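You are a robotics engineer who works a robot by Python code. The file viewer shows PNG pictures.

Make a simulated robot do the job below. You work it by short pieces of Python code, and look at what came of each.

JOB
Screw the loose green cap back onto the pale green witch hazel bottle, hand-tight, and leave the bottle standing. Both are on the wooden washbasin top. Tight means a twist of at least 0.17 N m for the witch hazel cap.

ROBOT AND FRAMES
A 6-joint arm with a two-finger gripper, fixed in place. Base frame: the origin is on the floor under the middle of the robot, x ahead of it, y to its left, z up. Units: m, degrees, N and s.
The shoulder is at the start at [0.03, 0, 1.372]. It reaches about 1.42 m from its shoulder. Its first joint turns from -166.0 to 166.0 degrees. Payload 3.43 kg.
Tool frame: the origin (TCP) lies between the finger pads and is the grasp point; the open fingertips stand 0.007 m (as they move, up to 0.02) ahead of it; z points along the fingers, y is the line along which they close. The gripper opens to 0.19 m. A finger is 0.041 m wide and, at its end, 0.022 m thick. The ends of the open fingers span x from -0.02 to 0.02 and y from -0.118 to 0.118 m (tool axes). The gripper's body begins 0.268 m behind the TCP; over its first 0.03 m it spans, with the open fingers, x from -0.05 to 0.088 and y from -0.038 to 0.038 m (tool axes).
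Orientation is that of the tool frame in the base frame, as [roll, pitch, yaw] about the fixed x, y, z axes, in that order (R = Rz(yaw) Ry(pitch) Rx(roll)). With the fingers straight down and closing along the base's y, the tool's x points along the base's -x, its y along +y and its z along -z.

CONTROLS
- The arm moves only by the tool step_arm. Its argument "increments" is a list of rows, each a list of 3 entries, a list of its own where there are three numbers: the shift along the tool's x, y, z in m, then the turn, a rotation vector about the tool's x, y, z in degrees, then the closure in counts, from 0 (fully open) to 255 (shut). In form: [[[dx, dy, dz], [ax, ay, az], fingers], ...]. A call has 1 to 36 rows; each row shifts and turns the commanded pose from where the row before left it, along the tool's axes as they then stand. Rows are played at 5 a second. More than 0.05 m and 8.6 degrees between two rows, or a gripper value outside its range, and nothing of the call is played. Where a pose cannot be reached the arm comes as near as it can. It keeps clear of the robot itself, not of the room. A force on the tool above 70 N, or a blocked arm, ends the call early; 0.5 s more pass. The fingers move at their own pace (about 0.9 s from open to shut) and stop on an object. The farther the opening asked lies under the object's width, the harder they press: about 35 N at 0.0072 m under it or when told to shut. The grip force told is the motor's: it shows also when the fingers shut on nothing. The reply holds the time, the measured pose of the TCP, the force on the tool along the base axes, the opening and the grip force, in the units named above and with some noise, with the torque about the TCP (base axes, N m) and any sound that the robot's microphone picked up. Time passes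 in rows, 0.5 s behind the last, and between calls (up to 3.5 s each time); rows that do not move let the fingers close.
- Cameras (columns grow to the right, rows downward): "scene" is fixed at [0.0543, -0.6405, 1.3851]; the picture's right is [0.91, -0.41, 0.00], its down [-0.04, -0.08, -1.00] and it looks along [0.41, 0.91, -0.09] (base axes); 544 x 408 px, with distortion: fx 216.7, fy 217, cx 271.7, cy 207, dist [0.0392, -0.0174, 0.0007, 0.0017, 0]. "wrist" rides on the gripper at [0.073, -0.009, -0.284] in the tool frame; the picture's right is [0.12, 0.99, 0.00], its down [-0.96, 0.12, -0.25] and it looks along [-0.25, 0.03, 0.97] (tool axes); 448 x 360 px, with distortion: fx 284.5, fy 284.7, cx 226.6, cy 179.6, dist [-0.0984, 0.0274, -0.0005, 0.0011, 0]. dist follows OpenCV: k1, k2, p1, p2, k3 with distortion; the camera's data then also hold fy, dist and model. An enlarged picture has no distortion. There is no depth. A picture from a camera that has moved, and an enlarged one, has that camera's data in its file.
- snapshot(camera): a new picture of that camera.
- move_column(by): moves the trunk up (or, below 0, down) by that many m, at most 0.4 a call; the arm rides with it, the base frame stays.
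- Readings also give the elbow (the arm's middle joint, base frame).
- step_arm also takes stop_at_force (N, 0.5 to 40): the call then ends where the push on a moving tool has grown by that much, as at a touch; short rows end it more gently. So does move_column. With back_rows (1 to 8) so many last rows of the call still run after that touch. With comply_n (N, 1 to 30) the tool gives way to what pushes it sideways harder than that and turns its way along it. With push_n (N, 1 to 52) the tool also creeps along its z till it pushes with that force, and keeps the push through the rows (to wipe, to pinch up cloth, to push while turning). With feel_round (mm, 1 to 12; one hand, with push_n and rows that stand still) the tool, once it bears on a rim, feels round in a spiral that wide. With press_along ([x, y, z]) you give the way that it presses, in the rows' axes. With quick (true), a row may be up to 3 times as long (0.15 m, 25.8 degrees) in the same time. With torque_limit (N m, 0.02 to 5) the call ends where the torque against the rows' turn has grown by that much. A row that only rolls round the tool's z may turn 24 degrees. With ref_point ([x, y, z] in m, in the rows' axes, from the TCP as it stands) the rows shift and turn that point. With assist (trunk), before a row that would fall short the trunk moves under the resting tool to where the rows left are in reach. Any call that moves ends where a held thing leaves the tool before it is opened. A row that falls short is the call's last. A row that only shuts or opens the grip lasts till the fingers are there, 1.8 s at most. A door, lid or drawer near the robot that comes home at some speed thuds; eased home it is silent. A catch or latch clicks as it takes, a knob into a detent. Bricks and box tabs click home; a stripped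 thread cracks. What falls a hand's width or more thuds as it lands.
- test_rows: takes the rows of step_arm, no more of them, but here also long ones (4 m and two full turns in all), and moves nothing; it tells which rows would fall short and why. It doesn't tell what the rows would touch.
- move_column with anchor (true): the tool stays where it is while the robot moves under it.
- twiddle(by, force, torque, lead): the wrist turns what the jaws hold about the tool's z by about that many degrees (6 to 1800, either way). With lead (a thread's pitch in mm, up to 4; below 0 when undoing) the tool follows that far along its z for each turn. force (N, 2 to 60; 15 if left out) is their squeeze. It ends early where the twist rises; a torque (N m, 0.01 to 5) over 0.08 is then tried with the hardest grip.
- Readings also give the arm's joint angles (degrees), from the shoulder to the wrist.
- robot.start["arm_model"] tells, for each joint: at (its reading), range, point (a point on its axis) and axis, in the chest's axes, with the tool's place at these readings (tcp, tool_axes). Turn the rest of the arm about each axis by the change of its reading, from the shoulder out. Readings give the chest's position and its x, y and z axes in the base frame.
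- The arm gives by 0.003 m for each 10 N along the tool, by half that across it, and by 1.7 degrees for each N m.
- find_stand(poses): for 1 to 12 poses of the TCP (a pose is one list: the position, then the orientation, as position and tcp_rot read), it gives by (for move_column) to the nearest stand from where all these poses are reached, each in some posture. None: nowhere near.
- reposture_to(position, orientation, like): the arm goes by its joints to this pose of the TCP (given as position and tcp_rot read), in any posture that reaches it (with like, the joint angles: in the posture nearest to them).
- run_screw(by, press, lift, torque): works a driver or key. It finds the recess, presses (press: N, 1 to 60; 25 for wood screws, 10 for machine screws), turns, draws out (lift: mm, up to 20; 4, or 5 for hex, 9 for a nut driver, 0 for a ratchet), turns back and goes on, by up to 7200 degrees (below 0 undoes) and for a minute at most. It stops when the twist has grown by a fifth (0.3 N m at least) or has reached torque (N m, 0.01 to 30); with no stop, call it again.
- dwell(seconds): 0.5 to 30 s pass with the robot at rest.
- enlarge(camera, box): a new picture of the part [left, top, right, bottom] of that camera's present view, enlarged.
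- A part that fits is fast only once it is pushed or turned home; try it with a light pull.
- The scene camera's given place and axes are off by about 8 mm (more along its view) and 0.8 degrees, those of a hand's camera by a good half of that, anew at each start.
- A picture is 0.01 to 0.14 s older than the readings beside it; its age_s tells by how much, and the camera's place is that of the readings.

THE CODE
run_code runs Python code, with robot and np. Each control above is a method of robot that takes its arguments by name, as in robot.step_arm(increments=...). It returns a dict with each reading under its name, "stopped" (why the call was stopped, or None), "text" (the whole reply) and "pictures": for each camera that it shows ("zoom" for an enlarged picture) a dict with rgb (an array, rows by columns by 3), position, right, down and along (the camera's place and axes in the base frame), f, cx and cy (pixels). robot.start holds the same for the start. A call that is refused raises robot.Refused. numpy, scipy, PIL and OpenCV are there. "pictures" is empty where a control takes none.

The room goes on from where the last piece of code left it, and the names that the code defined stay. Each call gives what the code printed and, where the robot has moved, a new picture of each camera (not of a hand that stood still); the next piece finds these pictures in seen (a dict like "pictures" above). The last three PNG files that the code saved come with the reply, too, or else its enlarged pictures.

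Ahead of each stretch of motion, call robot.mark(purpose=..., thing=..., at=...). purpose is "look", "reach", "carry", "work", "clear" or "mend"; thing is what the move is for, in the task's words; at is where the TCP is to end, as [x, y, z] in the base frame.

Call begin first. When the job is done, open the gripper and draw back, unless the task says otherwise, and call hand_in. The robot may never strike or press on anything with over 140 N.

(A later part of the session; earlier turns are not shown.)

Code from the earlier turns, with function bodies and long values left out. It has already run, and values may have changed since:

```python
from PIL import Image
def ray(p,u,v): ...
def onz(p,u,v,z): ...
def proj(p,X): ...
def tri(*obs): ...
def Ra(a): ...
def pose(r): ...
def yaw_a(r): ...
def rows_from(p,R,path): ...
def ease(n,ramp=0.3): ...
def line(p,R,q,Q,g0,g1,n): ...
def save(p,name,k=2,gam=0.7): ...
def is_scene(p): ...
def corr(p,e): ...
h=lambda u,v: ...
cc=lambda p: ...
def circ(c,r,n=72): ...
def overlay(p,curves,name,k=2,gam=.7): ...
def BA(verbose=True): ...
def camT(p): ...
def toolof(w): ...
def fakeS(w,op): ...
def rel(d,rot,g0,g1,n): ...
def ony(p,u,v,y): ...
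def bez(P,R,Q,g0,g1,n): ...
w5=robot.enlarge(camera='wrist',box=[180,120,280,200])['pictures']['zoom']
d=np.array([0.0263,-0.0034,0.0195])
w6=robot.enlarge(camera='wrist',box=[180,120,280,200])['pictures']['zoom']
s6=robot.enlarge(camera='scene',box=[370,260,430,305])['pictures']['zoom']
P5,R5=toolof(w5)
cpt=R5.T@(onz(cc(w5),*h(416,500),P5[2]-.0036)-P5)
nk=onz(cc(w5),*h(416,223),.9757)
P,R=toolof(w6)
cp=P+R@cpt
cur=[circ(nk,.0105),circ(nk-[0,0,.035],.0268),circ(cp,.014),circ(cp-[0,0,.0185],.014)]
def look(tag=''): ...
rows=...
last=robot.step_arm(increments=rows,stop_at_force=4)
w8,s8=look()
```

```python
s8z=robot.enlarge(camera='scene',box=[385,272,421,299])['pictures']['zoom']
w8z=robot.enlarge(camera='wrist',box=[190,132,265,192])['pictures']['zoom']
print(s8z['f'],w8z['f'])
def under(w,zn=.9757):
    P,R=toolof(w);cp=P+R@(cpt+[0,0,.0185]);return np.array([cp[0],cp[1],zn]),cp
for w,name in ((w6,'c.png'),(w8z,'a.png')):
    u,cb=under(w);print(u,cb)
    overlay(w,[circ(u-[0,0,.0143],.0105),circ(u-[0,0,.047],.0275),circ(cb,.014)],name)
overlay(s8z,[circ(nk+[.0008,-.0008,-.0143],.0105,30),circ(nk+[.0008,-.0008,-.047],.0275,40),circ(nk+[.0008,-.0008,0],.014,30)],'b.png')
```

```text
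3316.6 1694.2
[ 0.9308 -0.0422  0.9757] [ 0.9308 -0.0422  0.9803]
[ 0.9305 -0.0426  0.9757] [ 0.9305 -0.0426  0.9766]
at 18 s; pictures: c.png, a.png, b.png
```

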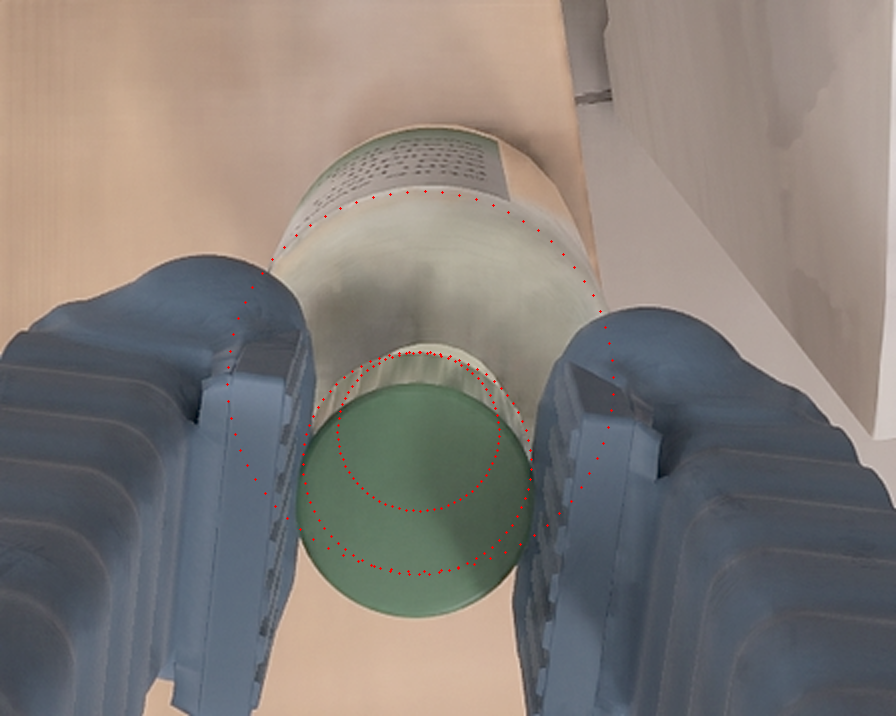

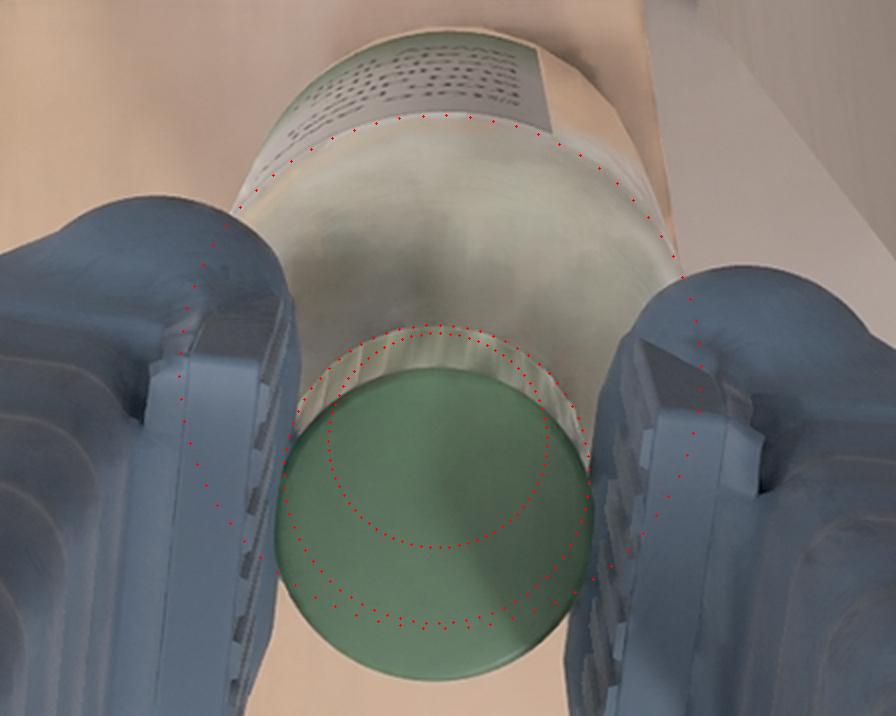

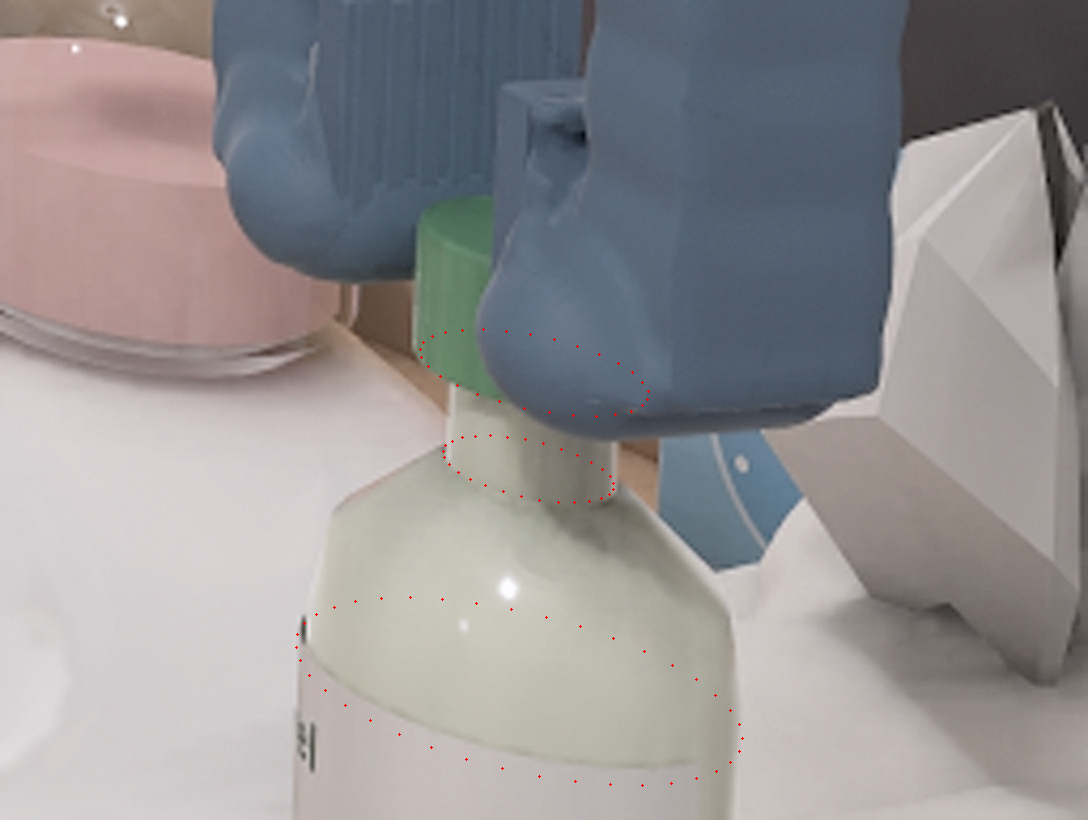

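```python
robot.mark(purpose='work',thing='green cap',at=[0.931,-0.044,0.988])
rows=[[[0.0008,0.0004,0],[0,0,0],255]]+[[[0,0,0],[0,0,0],255] for _ in range(6)]
last=robot.step_arm(increments=rows,push_n=8);print(last['text'])
S9=last
def look2():
    s=robot.enlarge(camera='scene',box=[385,272,421,299])['pictures']['zoom']
    sb=robot.enlarge(camera='scene',box=[362,268,442,328])['pictures']['zoom']
    w=robot.enlarge(camera='wrist',box=[190,132,265,192])['pictures']['zoom']
    u,cb=under(w);print('cap bottom',cb)
    overlay(w,[circ(u-[0,0,.047],.0275),circ(cb,.014)],'a.png')
    overlay(s,[circ(nk+[.0008,-.0008,-.0143],.0105,30),circ(nk+[.0008,-.0008,0],.014,30)],'b.png')
    overlay(sb,[],'c.png')
    return w,s,sb
L9=look2()
```

```text
t: 19.8
position: [0.9308, -0.0459, 0.9973]
tcp_rot: [-179.8, -0.4, -16.0]
wrist_force: [-1.6, 1.8, 7.8]
mean force: [-1.04, 0.89, 7.71]
torque: [-0.02, 0.02, 0.0]
opening: 0.0269
grasp_force: 35.0
joint angles: [3.0, 59.9, 0.0, 64.0, 0.2, 55.5, -167.0]
elbow: [0.5467, -0.0296, 1.6184]
joints allow a turn about the tool's z of: [340.0, 0.0]
trunk travel left (down, up): [-0.349, 0.091]
chest position: [0.0005, 0.0006, 1.3708]
chest axes: [[1.0, 0.0, -0.0006], [0.0, 1.0, -0.0001], [0.0006, 0.0001, 1.0]]
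cap bottom [ 0.9307 -0.0439  0.9766]
at 20 s; pictures: scene, wrist, a.png, b.png, c.png
```

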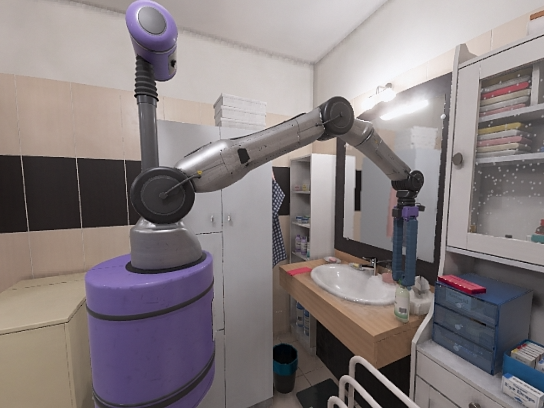

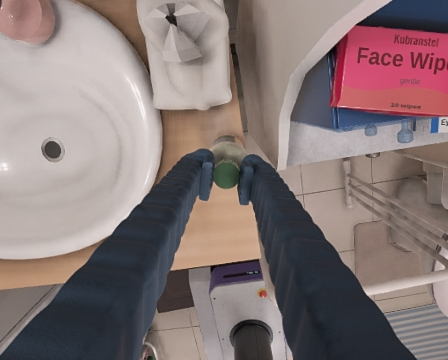

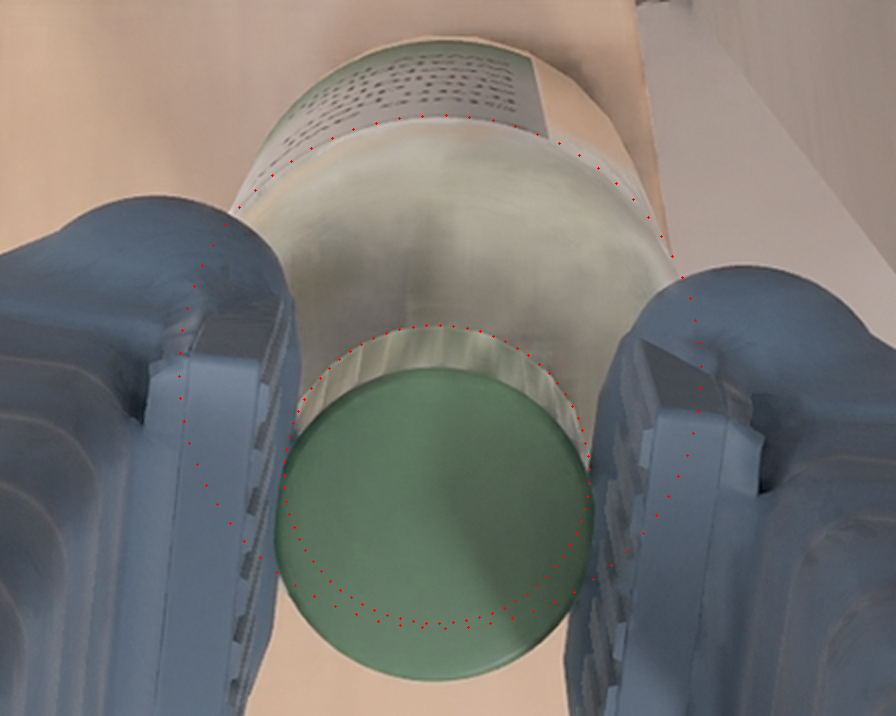

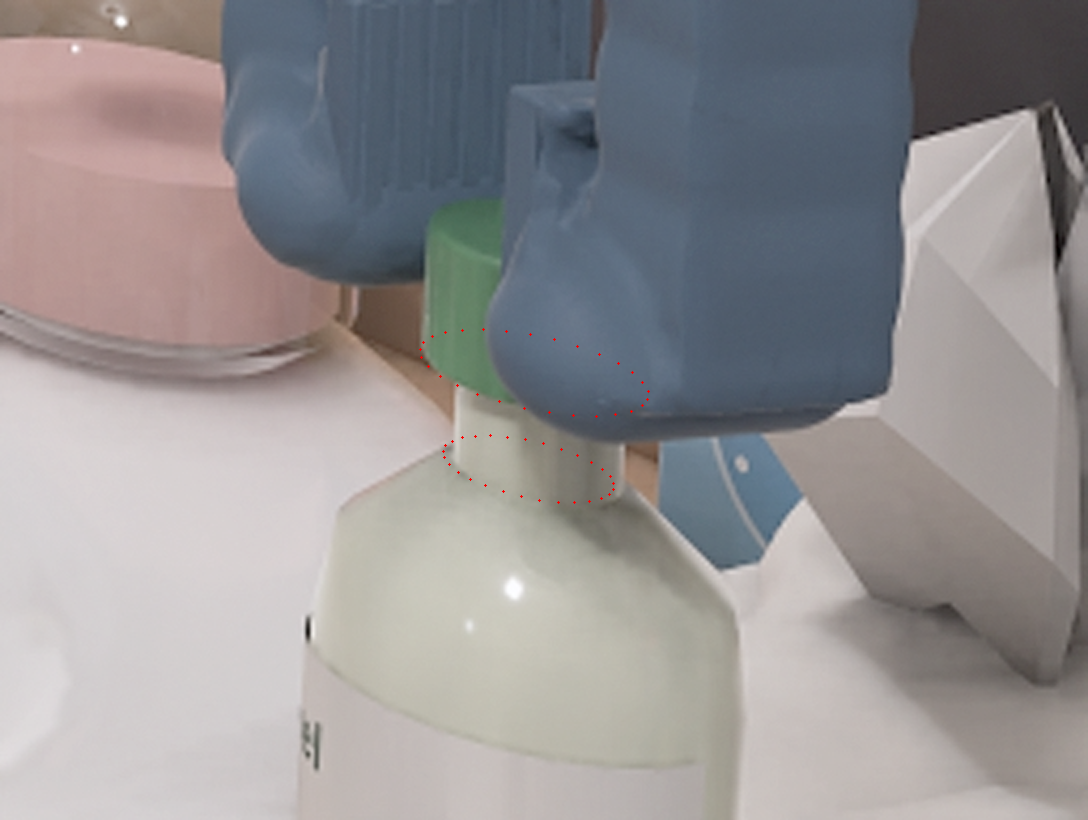

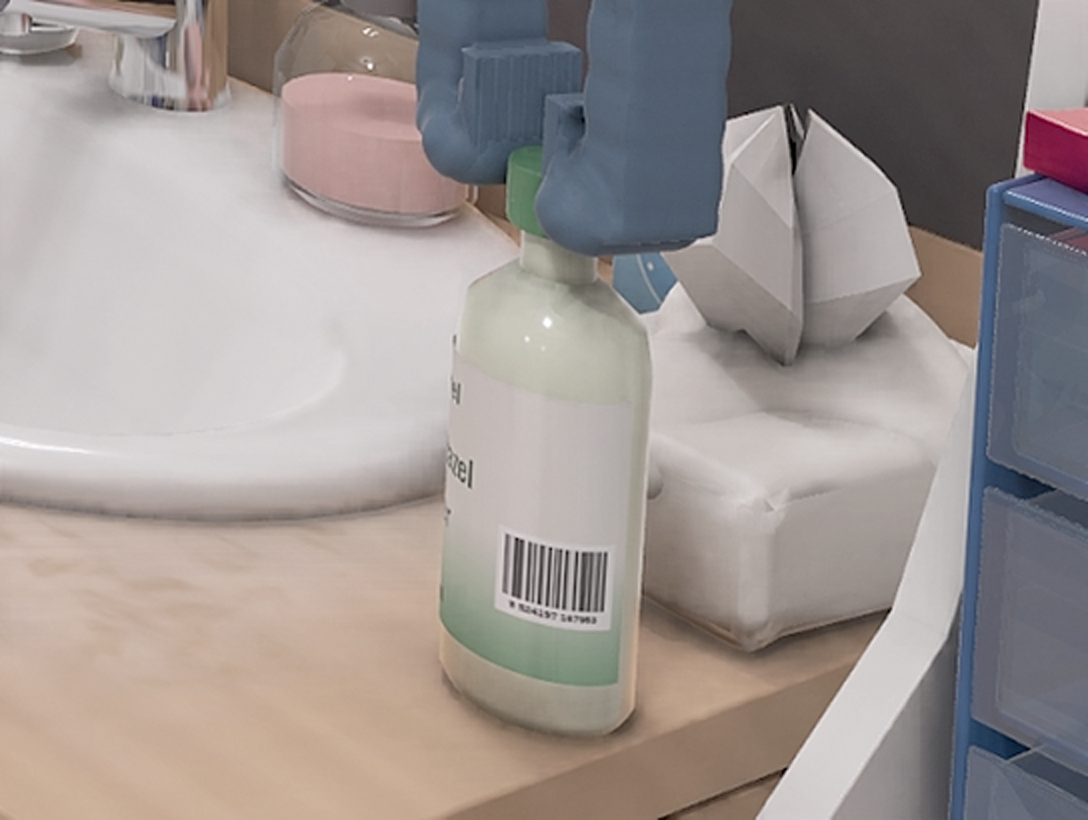

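```python
robot.mark(purpose='work',thing='green cap',at=[0.930,-0.045,0.995])
rows=[[[-0.0008,-0.0005,0],[0,0,6],255]]+[[[0,0,0],[0,0,15],255] for _ in range(11)]+[[[0,0,0],[0,0,9],255]]
last=robot.step_arm(increments=rows,push_n=12,torque_limit=0.11);print(last['text'])
S10=last
L10=look2()
```

```text
t: 23.9
position: [0.9317, -0.0455, 0.9844]
tcp_rot: [-180.0, 0.3, 164.0]
wrist_force: [0.1, -0.2, 12.6]
torque: [0.02, 0.0, 0.07]
opening: 0.0269
grasp_force: 34.8
joint angles: [2.8, 60.9, 0.0, 63.9, -0.1, 54.9, 13.2]
elbow: [0.5488, -0.0259, 1.612]
joints allow a turn about the tool's z of: [160.0, -180.0]
trunk travel left (down, up): [-0.349, 0.091]
chest position: [0.0007, 0.0005, 1.3709]
chest axes: [[1.0, 0.0, -0.0007], [0.0, 1.0, 0.0], [0.0007, 0.0, 1.0]]
cap bottom [ 0.9296 -0.046   0.9627]
at 24 s; pictures: scene, wrist, a.png, b.png, c.png
```

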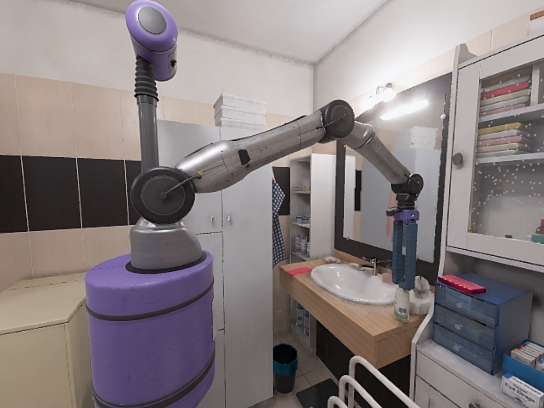

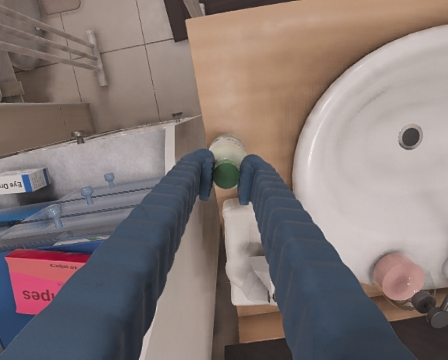

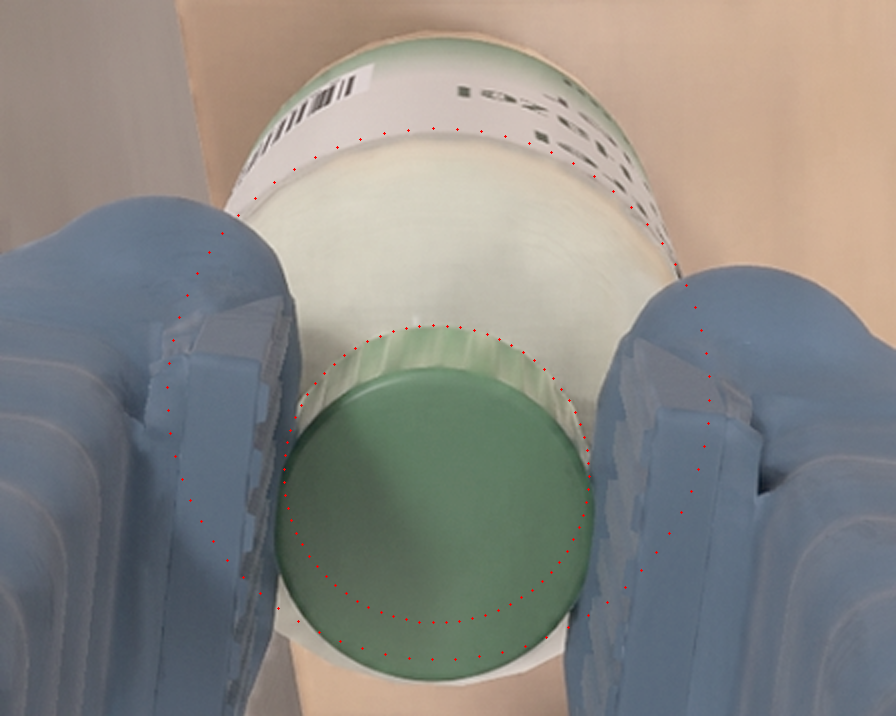

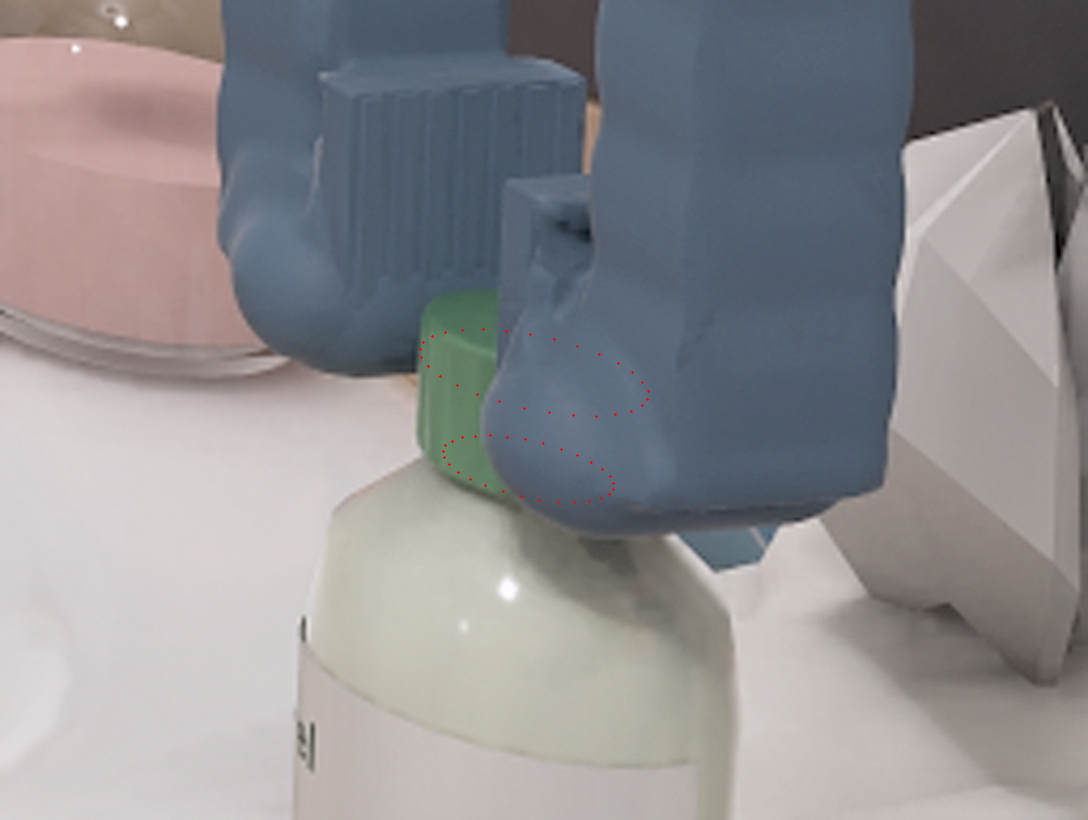

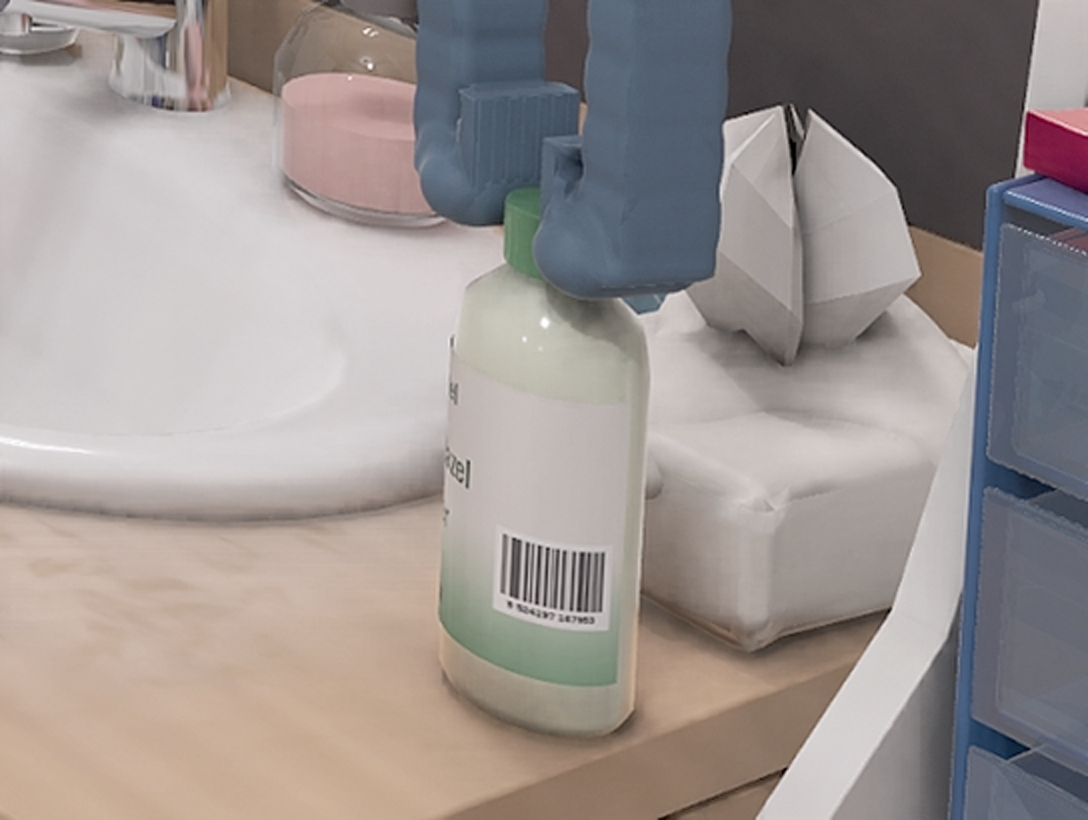

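```python
robot.mark(purpose='work',thing='green cap',at=[0.931,-0.045,0.983])
rows=[[[0,0,0],[0,0,5],255]]+[[[0,0,0],[0,0,10],255] for _ in range(15)]
last=robot.step_arm(increments=rows,push_n=22,torque_limit=0.18);print(last['text'])
S11=last
L11=look2()
```

```text
t: 27.5
position: [0.9325, -0.0452, 0.9815]
tcp_rot: [179.6, -0.4, 34.6]
wrist_force: [-0.3, -0.9, 2.7]
torque: [0.01, -0.02, -0.04]
opening: 0.0259
grasp_force: 34.7
joint angles: [2.8, 61.0, 0.0, 63.8, 0.0, 54.8, 142.6]
elbow: [0.5485, -0.0246, 1.6091]
joints allow a turn about the tool's z of: [30.0, -310.0]
trunk travel left (down, up): [-0.349, 0.091]
chest position: [0.0009, 0.0005, 1.3706]
chest axes: [[1.0, 0.0, -0.0009], [0.0, 1.0, 0.0], [0.0009, 0.0, 1.0]]
stopped in row 14: the torque grew by the amount asked; the commanded pose is now the measured one
cap bottom [ 0.9319 -0.0433  0.9593]
at 28 s; pictures: scene, wrist, a.png, b.png, c.png
```

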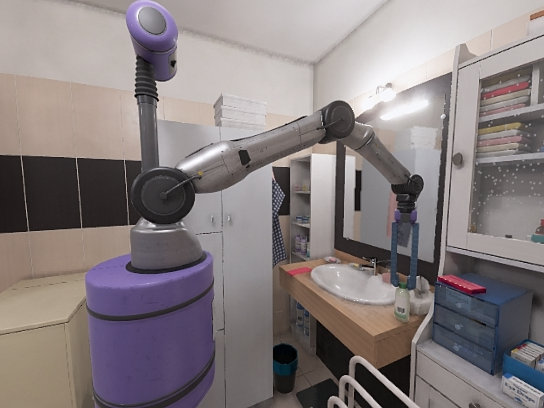

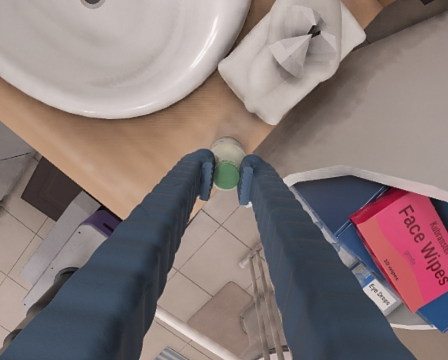

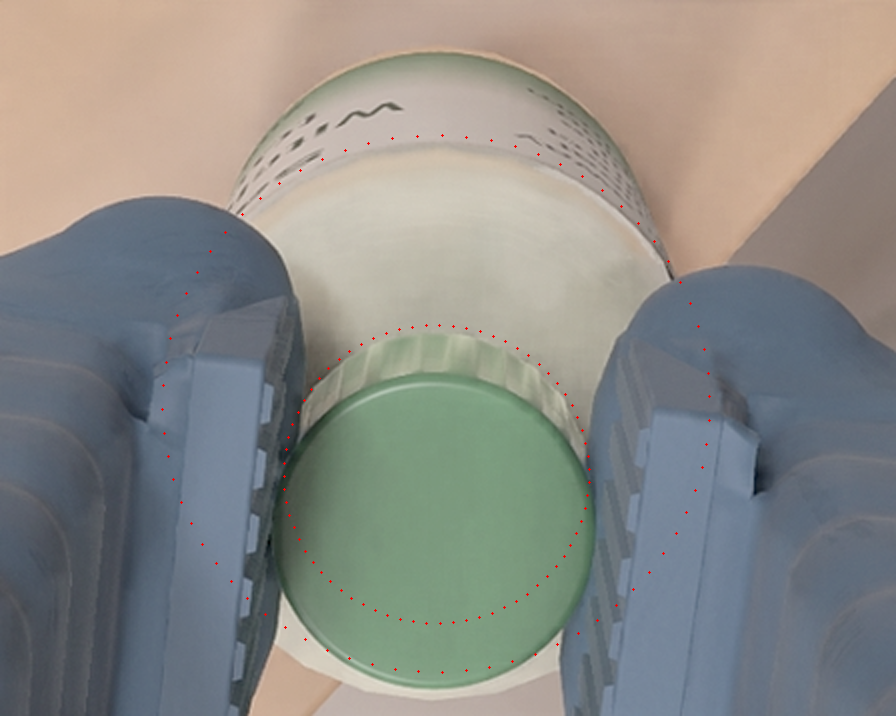

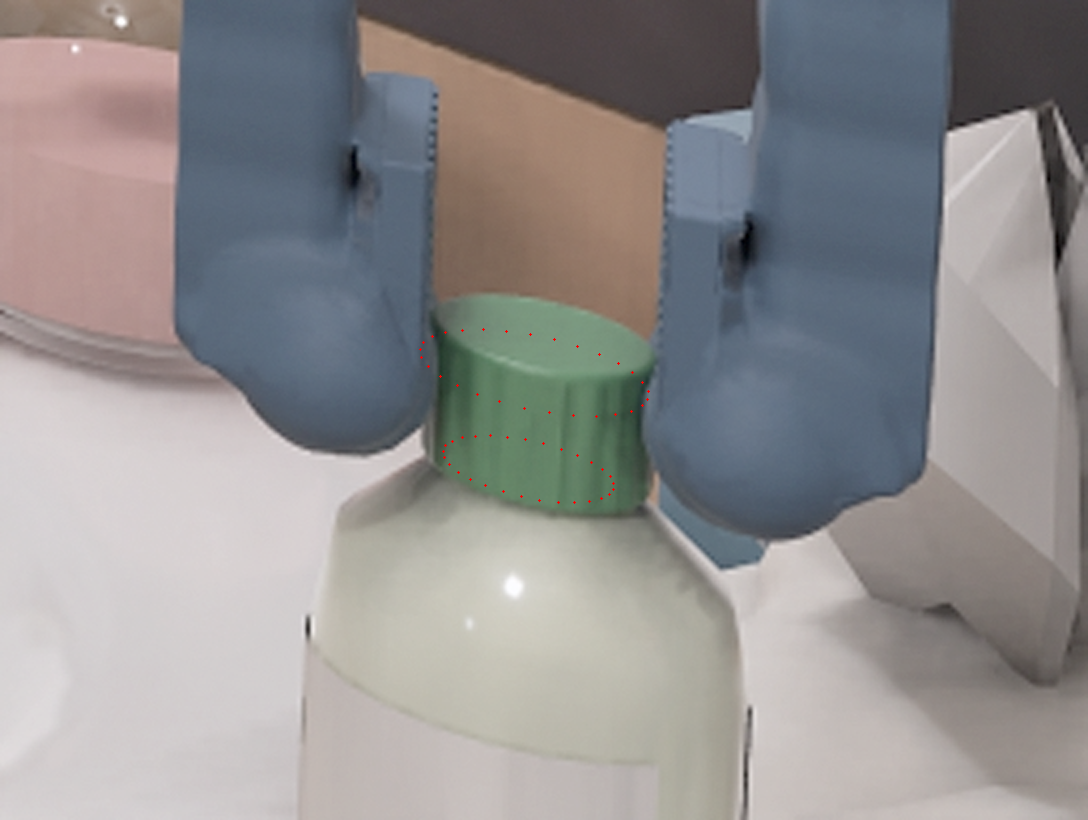

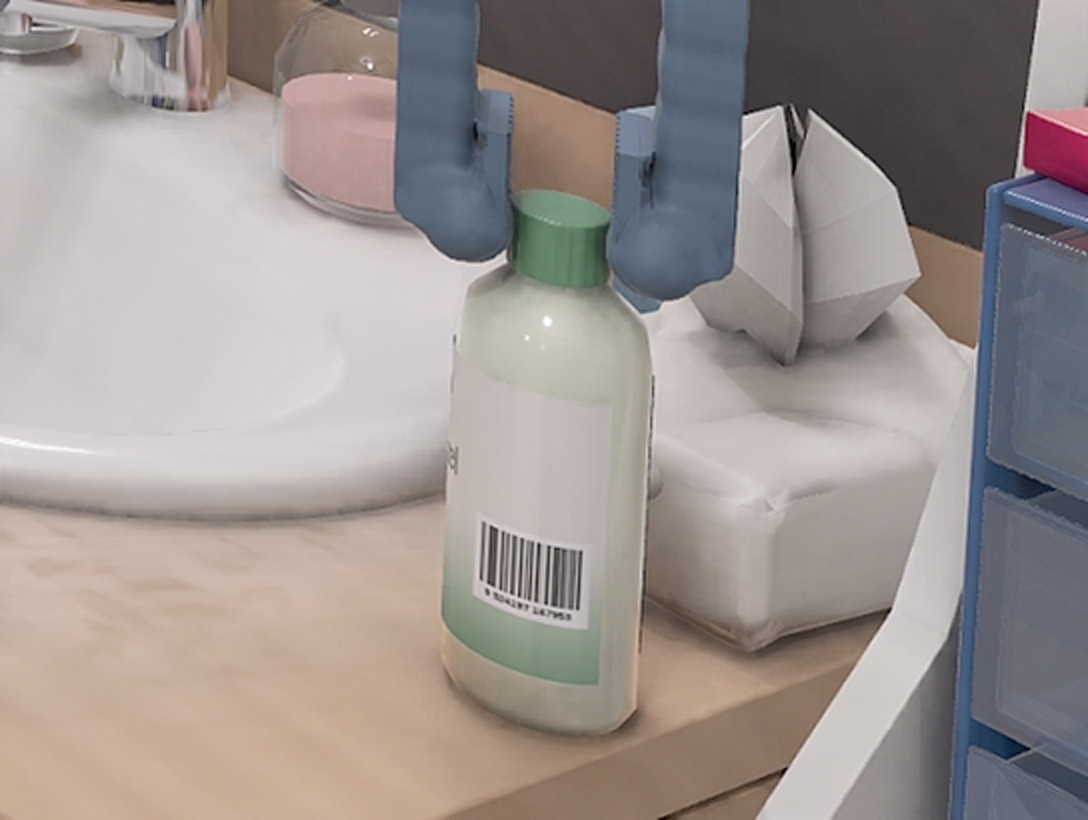

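```python
robot.mark(purpose='work',thing='green cap',at=[0.932,-0.045,0.981])
Z=[[0,0,0],[0,0,0],255]
rows=[Z]*5+[[[0,0,0],[0,0,1.4],255] for _ in range(5)]+[Z]*2
last=robot.step_arm(increments=rows,push_n=28,torque_limit=0.34);print(last['text'])
S12=last
L12=look2()
```

```text
t: 30.9
position: [0.9342, -0.044, 0.9815]
tcp_rot: [179.6, -1.0, 27.9]
wrist_force: [-0.4, 1.7, 27.0]
mean force: [-0.41, 1.77, 27.94]
torque: [0.08, 0.05, 0.14]
opening: 0.0259
grasp_force: 34.6
joint angles: [2.9, 61.1, 0.0, 64.0, 0.3, 53.9, 149.0]
elbow: [0.5485, -0.0246, 1.6091]
joints allow a turn about the tool's z of: [20.0, -320.0]
trunk travel left (down, up): [-0.349, 0.091]
chest position: [-0.0007, 0.0006, 1.3695]
chest axes: [[1.0, 0.0, 0.0007], [0.0, 1.0, -0.0002], [-0.0007, 0.0002, 1.0]]
cap bottom [ 0.9325 -0.0417  0.9597]
at 31 s; pictures: scene, wrist, a.png, b.png, c.png
```

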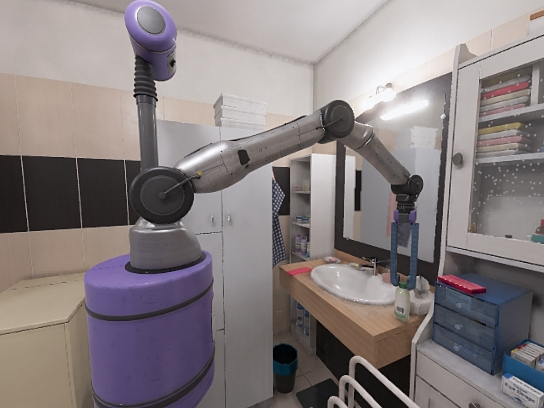

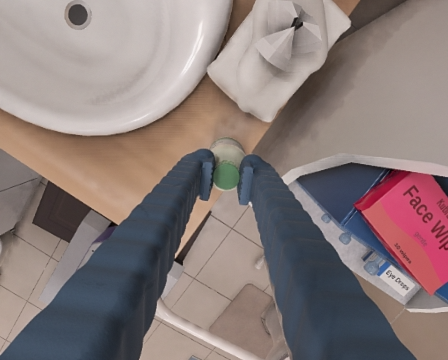

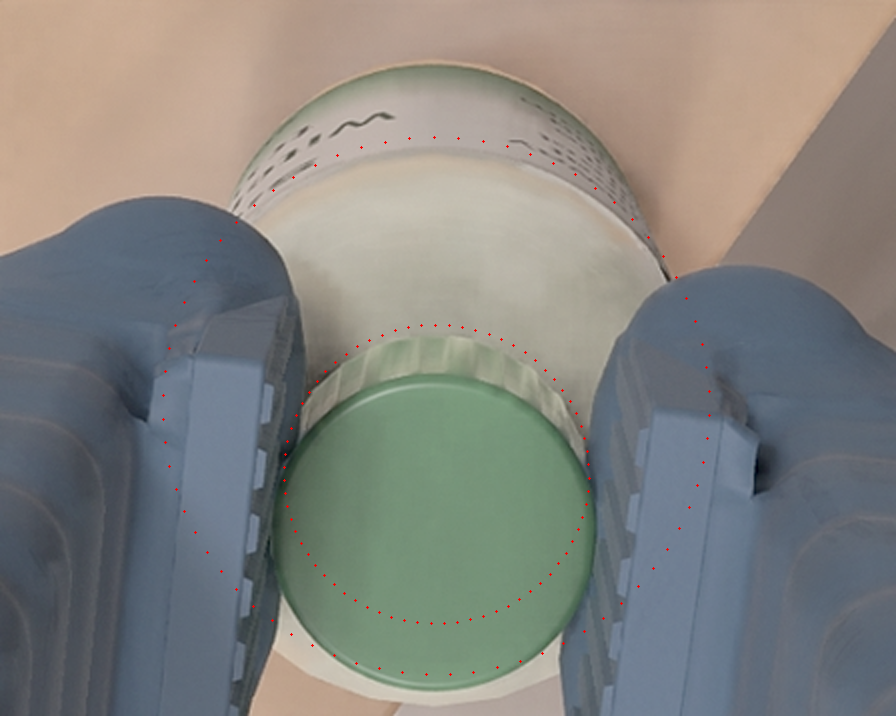

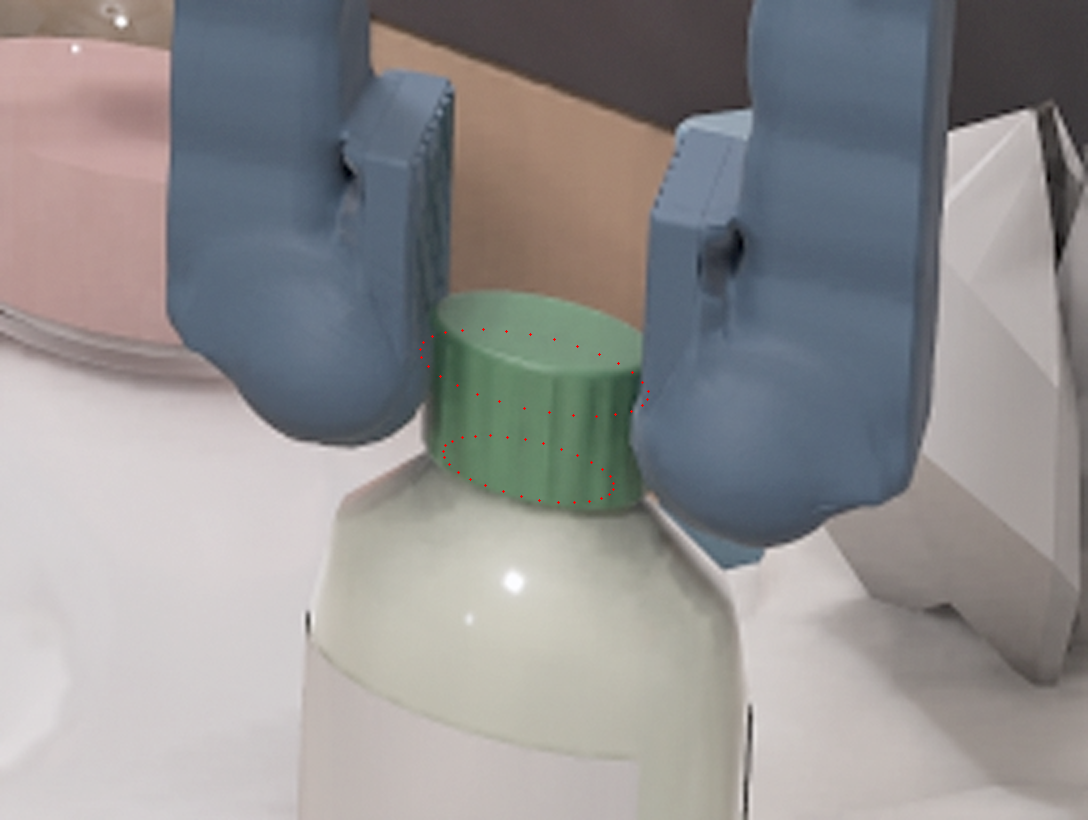

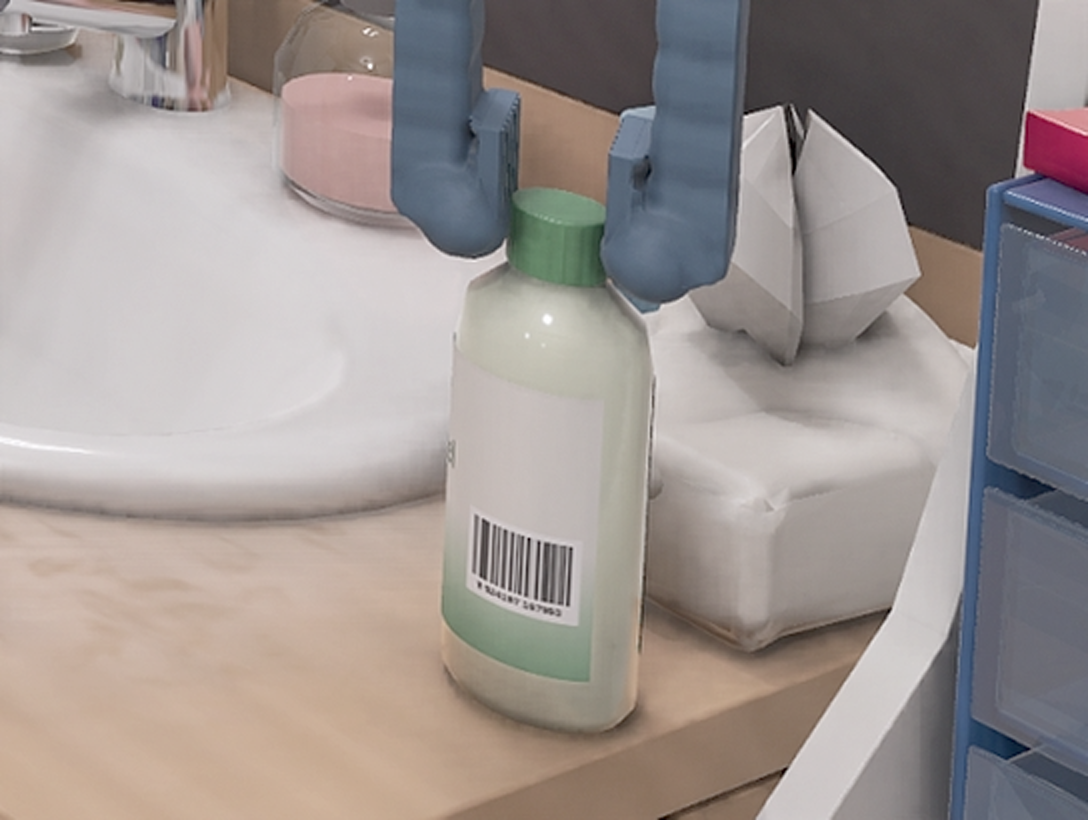

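```python
for i in range(3):
    r=robot.dwell(seconds=0.5);print(r['t'],r['position'],r['wrist_force'],r.get('mean force'),r['torque'])
def label_angle(p,u,v,ul,ur):
    q=cc(p)
    az=lambda uu:np.arctan2(*ray(q,*h(uu,v))[1][[1,0]])
    return np.degrees(np.arcsin((az(u)-(az(ul)+az(ur))/2)/((az(ur)-az(ul))/2)))
print('before',label_angle(s8,503,560,441,641),label_angle(s8,605,580,441,641))
print('after turn',label_angle(L11[2],481,548,444,644),label_angle(L11[2],581,580,444,644))
print('now',label_angle(L12[2],474,543,444,644),label_angle(L12[2],572,578,444,644))
```

```text
31.4 [0.9342, -0.044, 0.9815] [0.0, 2.9, 28.9] [0.22, 2.07, 28.28] [0.04, -0.02, 0.14]
31.9 [0.9342, -0.044, 0.9815] [-0.5, 2.7, 27.9] [-0.49, 1.85, 28.33] [0.02, -0.02, 0.13]
32.4 [0.9343, -0.0441, 0.9815] [-0.4, 2.6, 28.7] [0.09, 1.93, 28.43] [0.05, 0.04, 0.1]
before -21.507102354374986 40.48318856454811
after turn -38.35707919002535 22.55091581179738
now -43.79012812333582 17.122828887938013
at 32 s; pictures: scene, wrist
```

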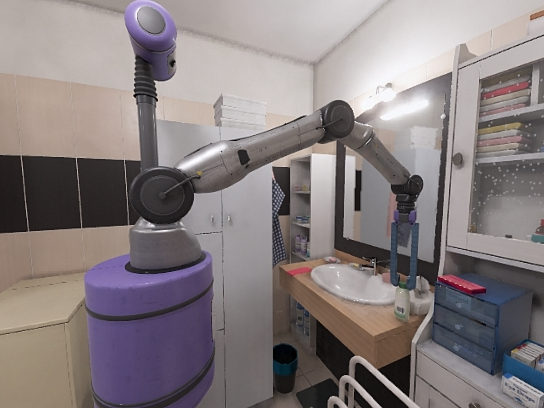

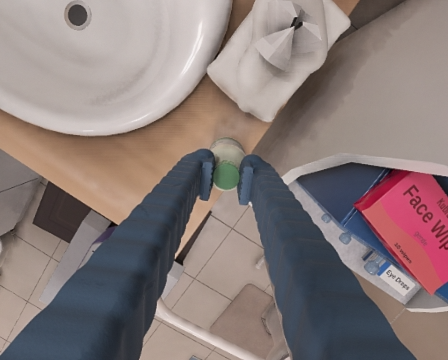

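```python
robot.mark(purpose='work',thing='green cap',at=[0.934,-0.044,0.981])
p,R=pose(r)
dl=(R.T@np.array([-0.0007,0,0]));dl[2]=0
rows=[[dl.tolist(),[0,0,0],255]]+[Z]*3+[[[0,0,0],[0,0,1.0],255] for _ in range(4)]
last=robot.step_arm(increments=rows,push_n=42,torque_limit=0.12);print(last['text'])
S13=last
L13=look2()
```

```text
t: 34.5
position: [0.9337, -0.044, 0.9575]
tcp_rot: [179.8, -0.8, 23.8]
wrist_force: [0.7, 1.6, 28.3]
torque: [0.07, 0.02, 0.18]
opening: 0.0259
grasp_force: 34.8
joint angles: [2.9, 62.7, 0.0, 63.7, 0.2, 52.8, 153.2]
elbow: [0.557, -0.0283, 1.5918]
joints allow a turn about the tool's z of: [20.0, -320.0]
trunk travel left (down, up): [-0.349, 0.091]
chest position: [-0.0006, 0.0006, 1.3695]
chest axes: [[1.0, 0.0, 0.0006], [0.0, 1.0, -0.0002], [-0.0006, 0.0002, 1.0]]
cap bottom [ 0.9319 -0.0418  0.9361]
at 34 s; pictures: scene, wrist, a.png, b.png, c.png
```

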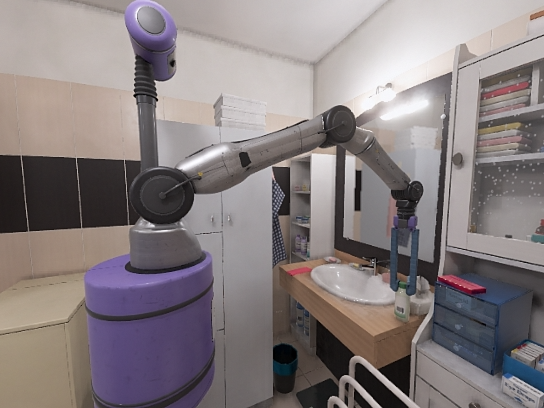

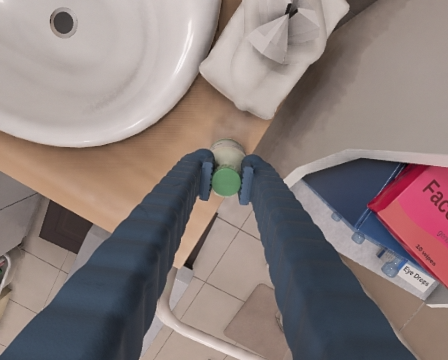

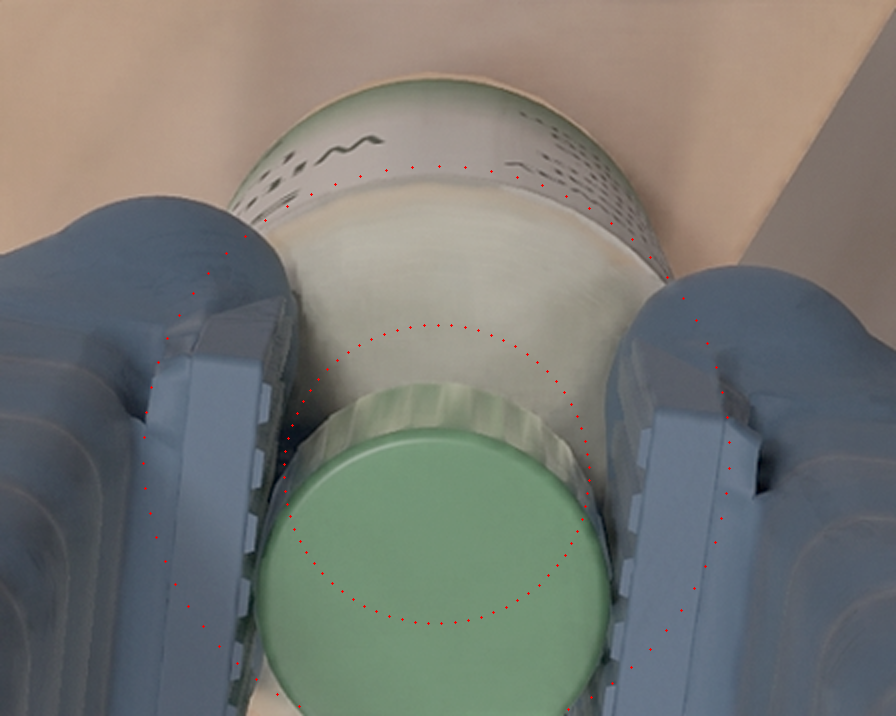

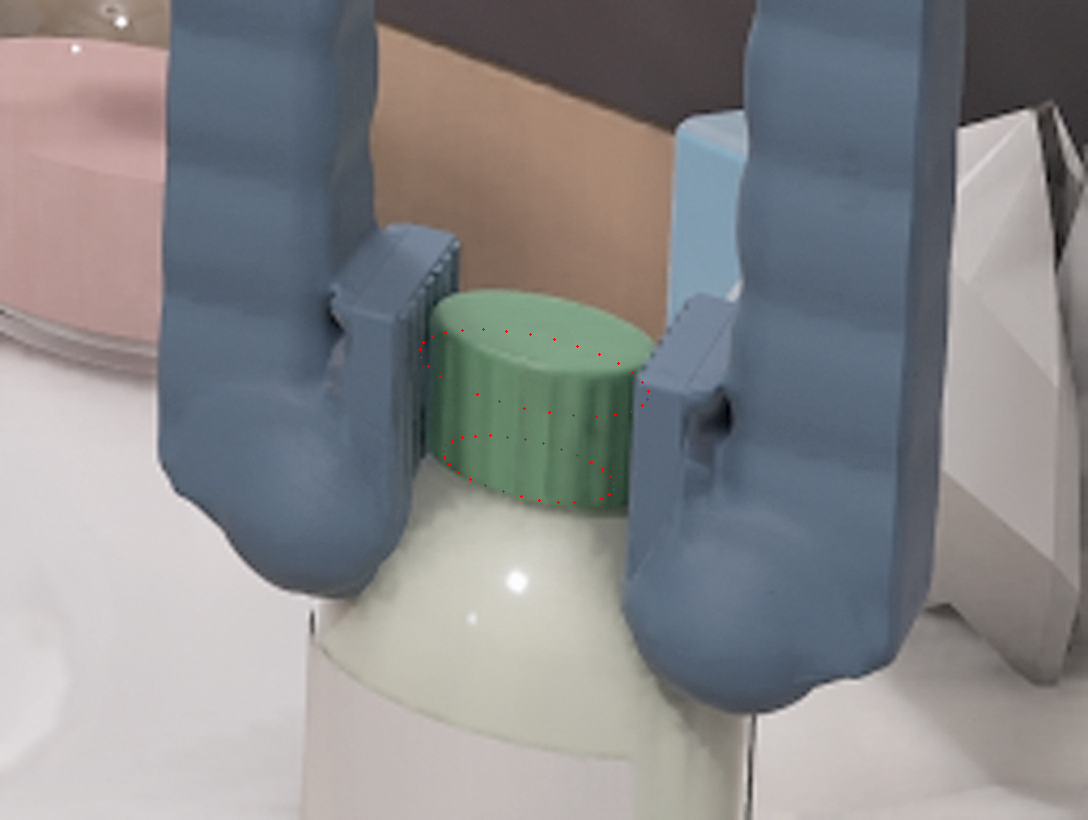

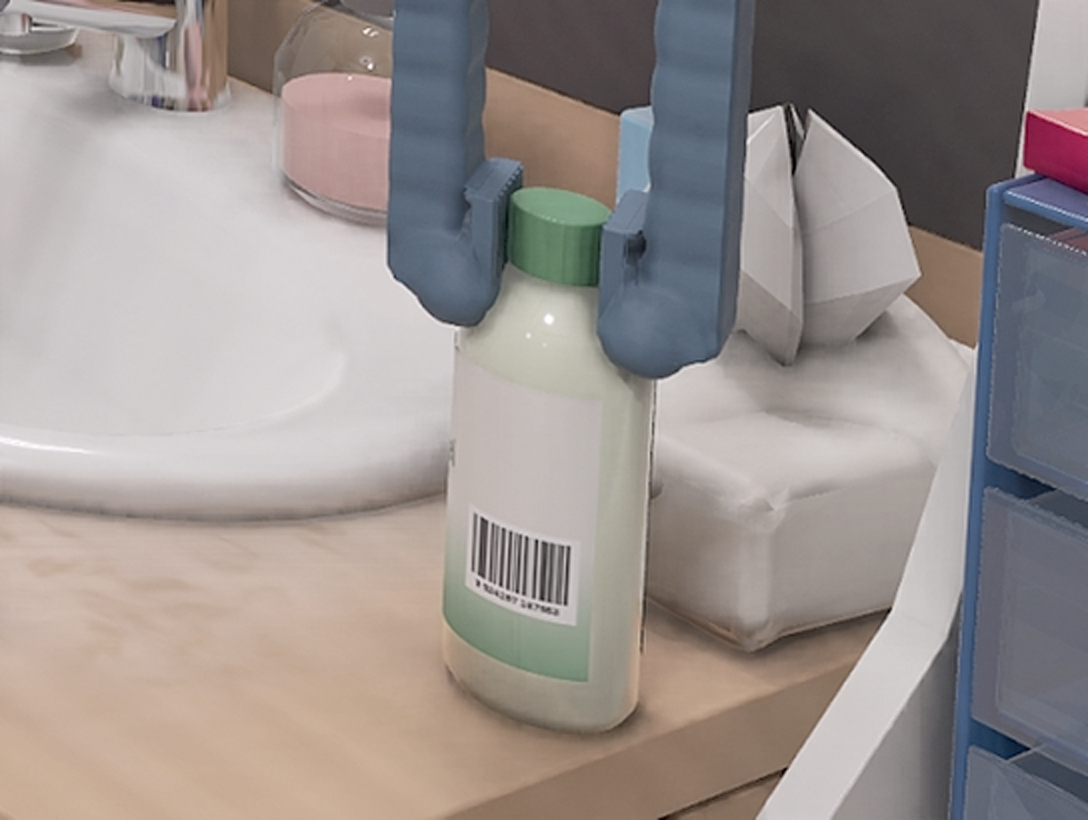

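```python
for i in range(3):
    r=robot.dwell(seconds=0.5);print(r['t'],r['position'],r['tcp_rot'],r.get('mean force'),r['torque'])
last=r
print('now',label_angle(L13[2],473,543,445,645),label_angle(L13[2],571,578,445,645))
# compare cap ribs and label across the last three states
ims=[np.vstack([L[1]['rgb'][130:270,190:350],L[1]['rgb'][330:410,220:380]]) for L in (L11,L12,L13)]
Image.fromarray(np.hstack(ims)).resize((160*3*3,220*3),Image.BICUBIC).save('a.png')
ims=[L['rgb'][230:385,205:340] for L in (s8,L10[2],L11[2],L12[2],L13[2])]
Image.fromarray(np.hstack(ims)).resize((135*5*2,155*2),Image.BICUBIC).save('b.png')
```

```text
35.0 [0.9337, -0.0441, 0.9574] [179.7, -0.8, 23.8] [0.23, 2.27, 29.27] [0.03, -0.03, 0.1]
35.5 [0.9337, -0.0441, 0.9574] [179.7, -0.8, 23.8] [-0.11, 2.41, 29.12] [0.01, 0.01, 0.09]
36.0 [0.9337, -0.0441, 0.9574] [179.7, -0.8, 23.8] [0.07, 2.04, 29.13] [0.06, 0.03, 0.15]
now -45.435506506298516 15.93784513025561
at 36 s; pictures: scene, wrist, a.png, b.png
```

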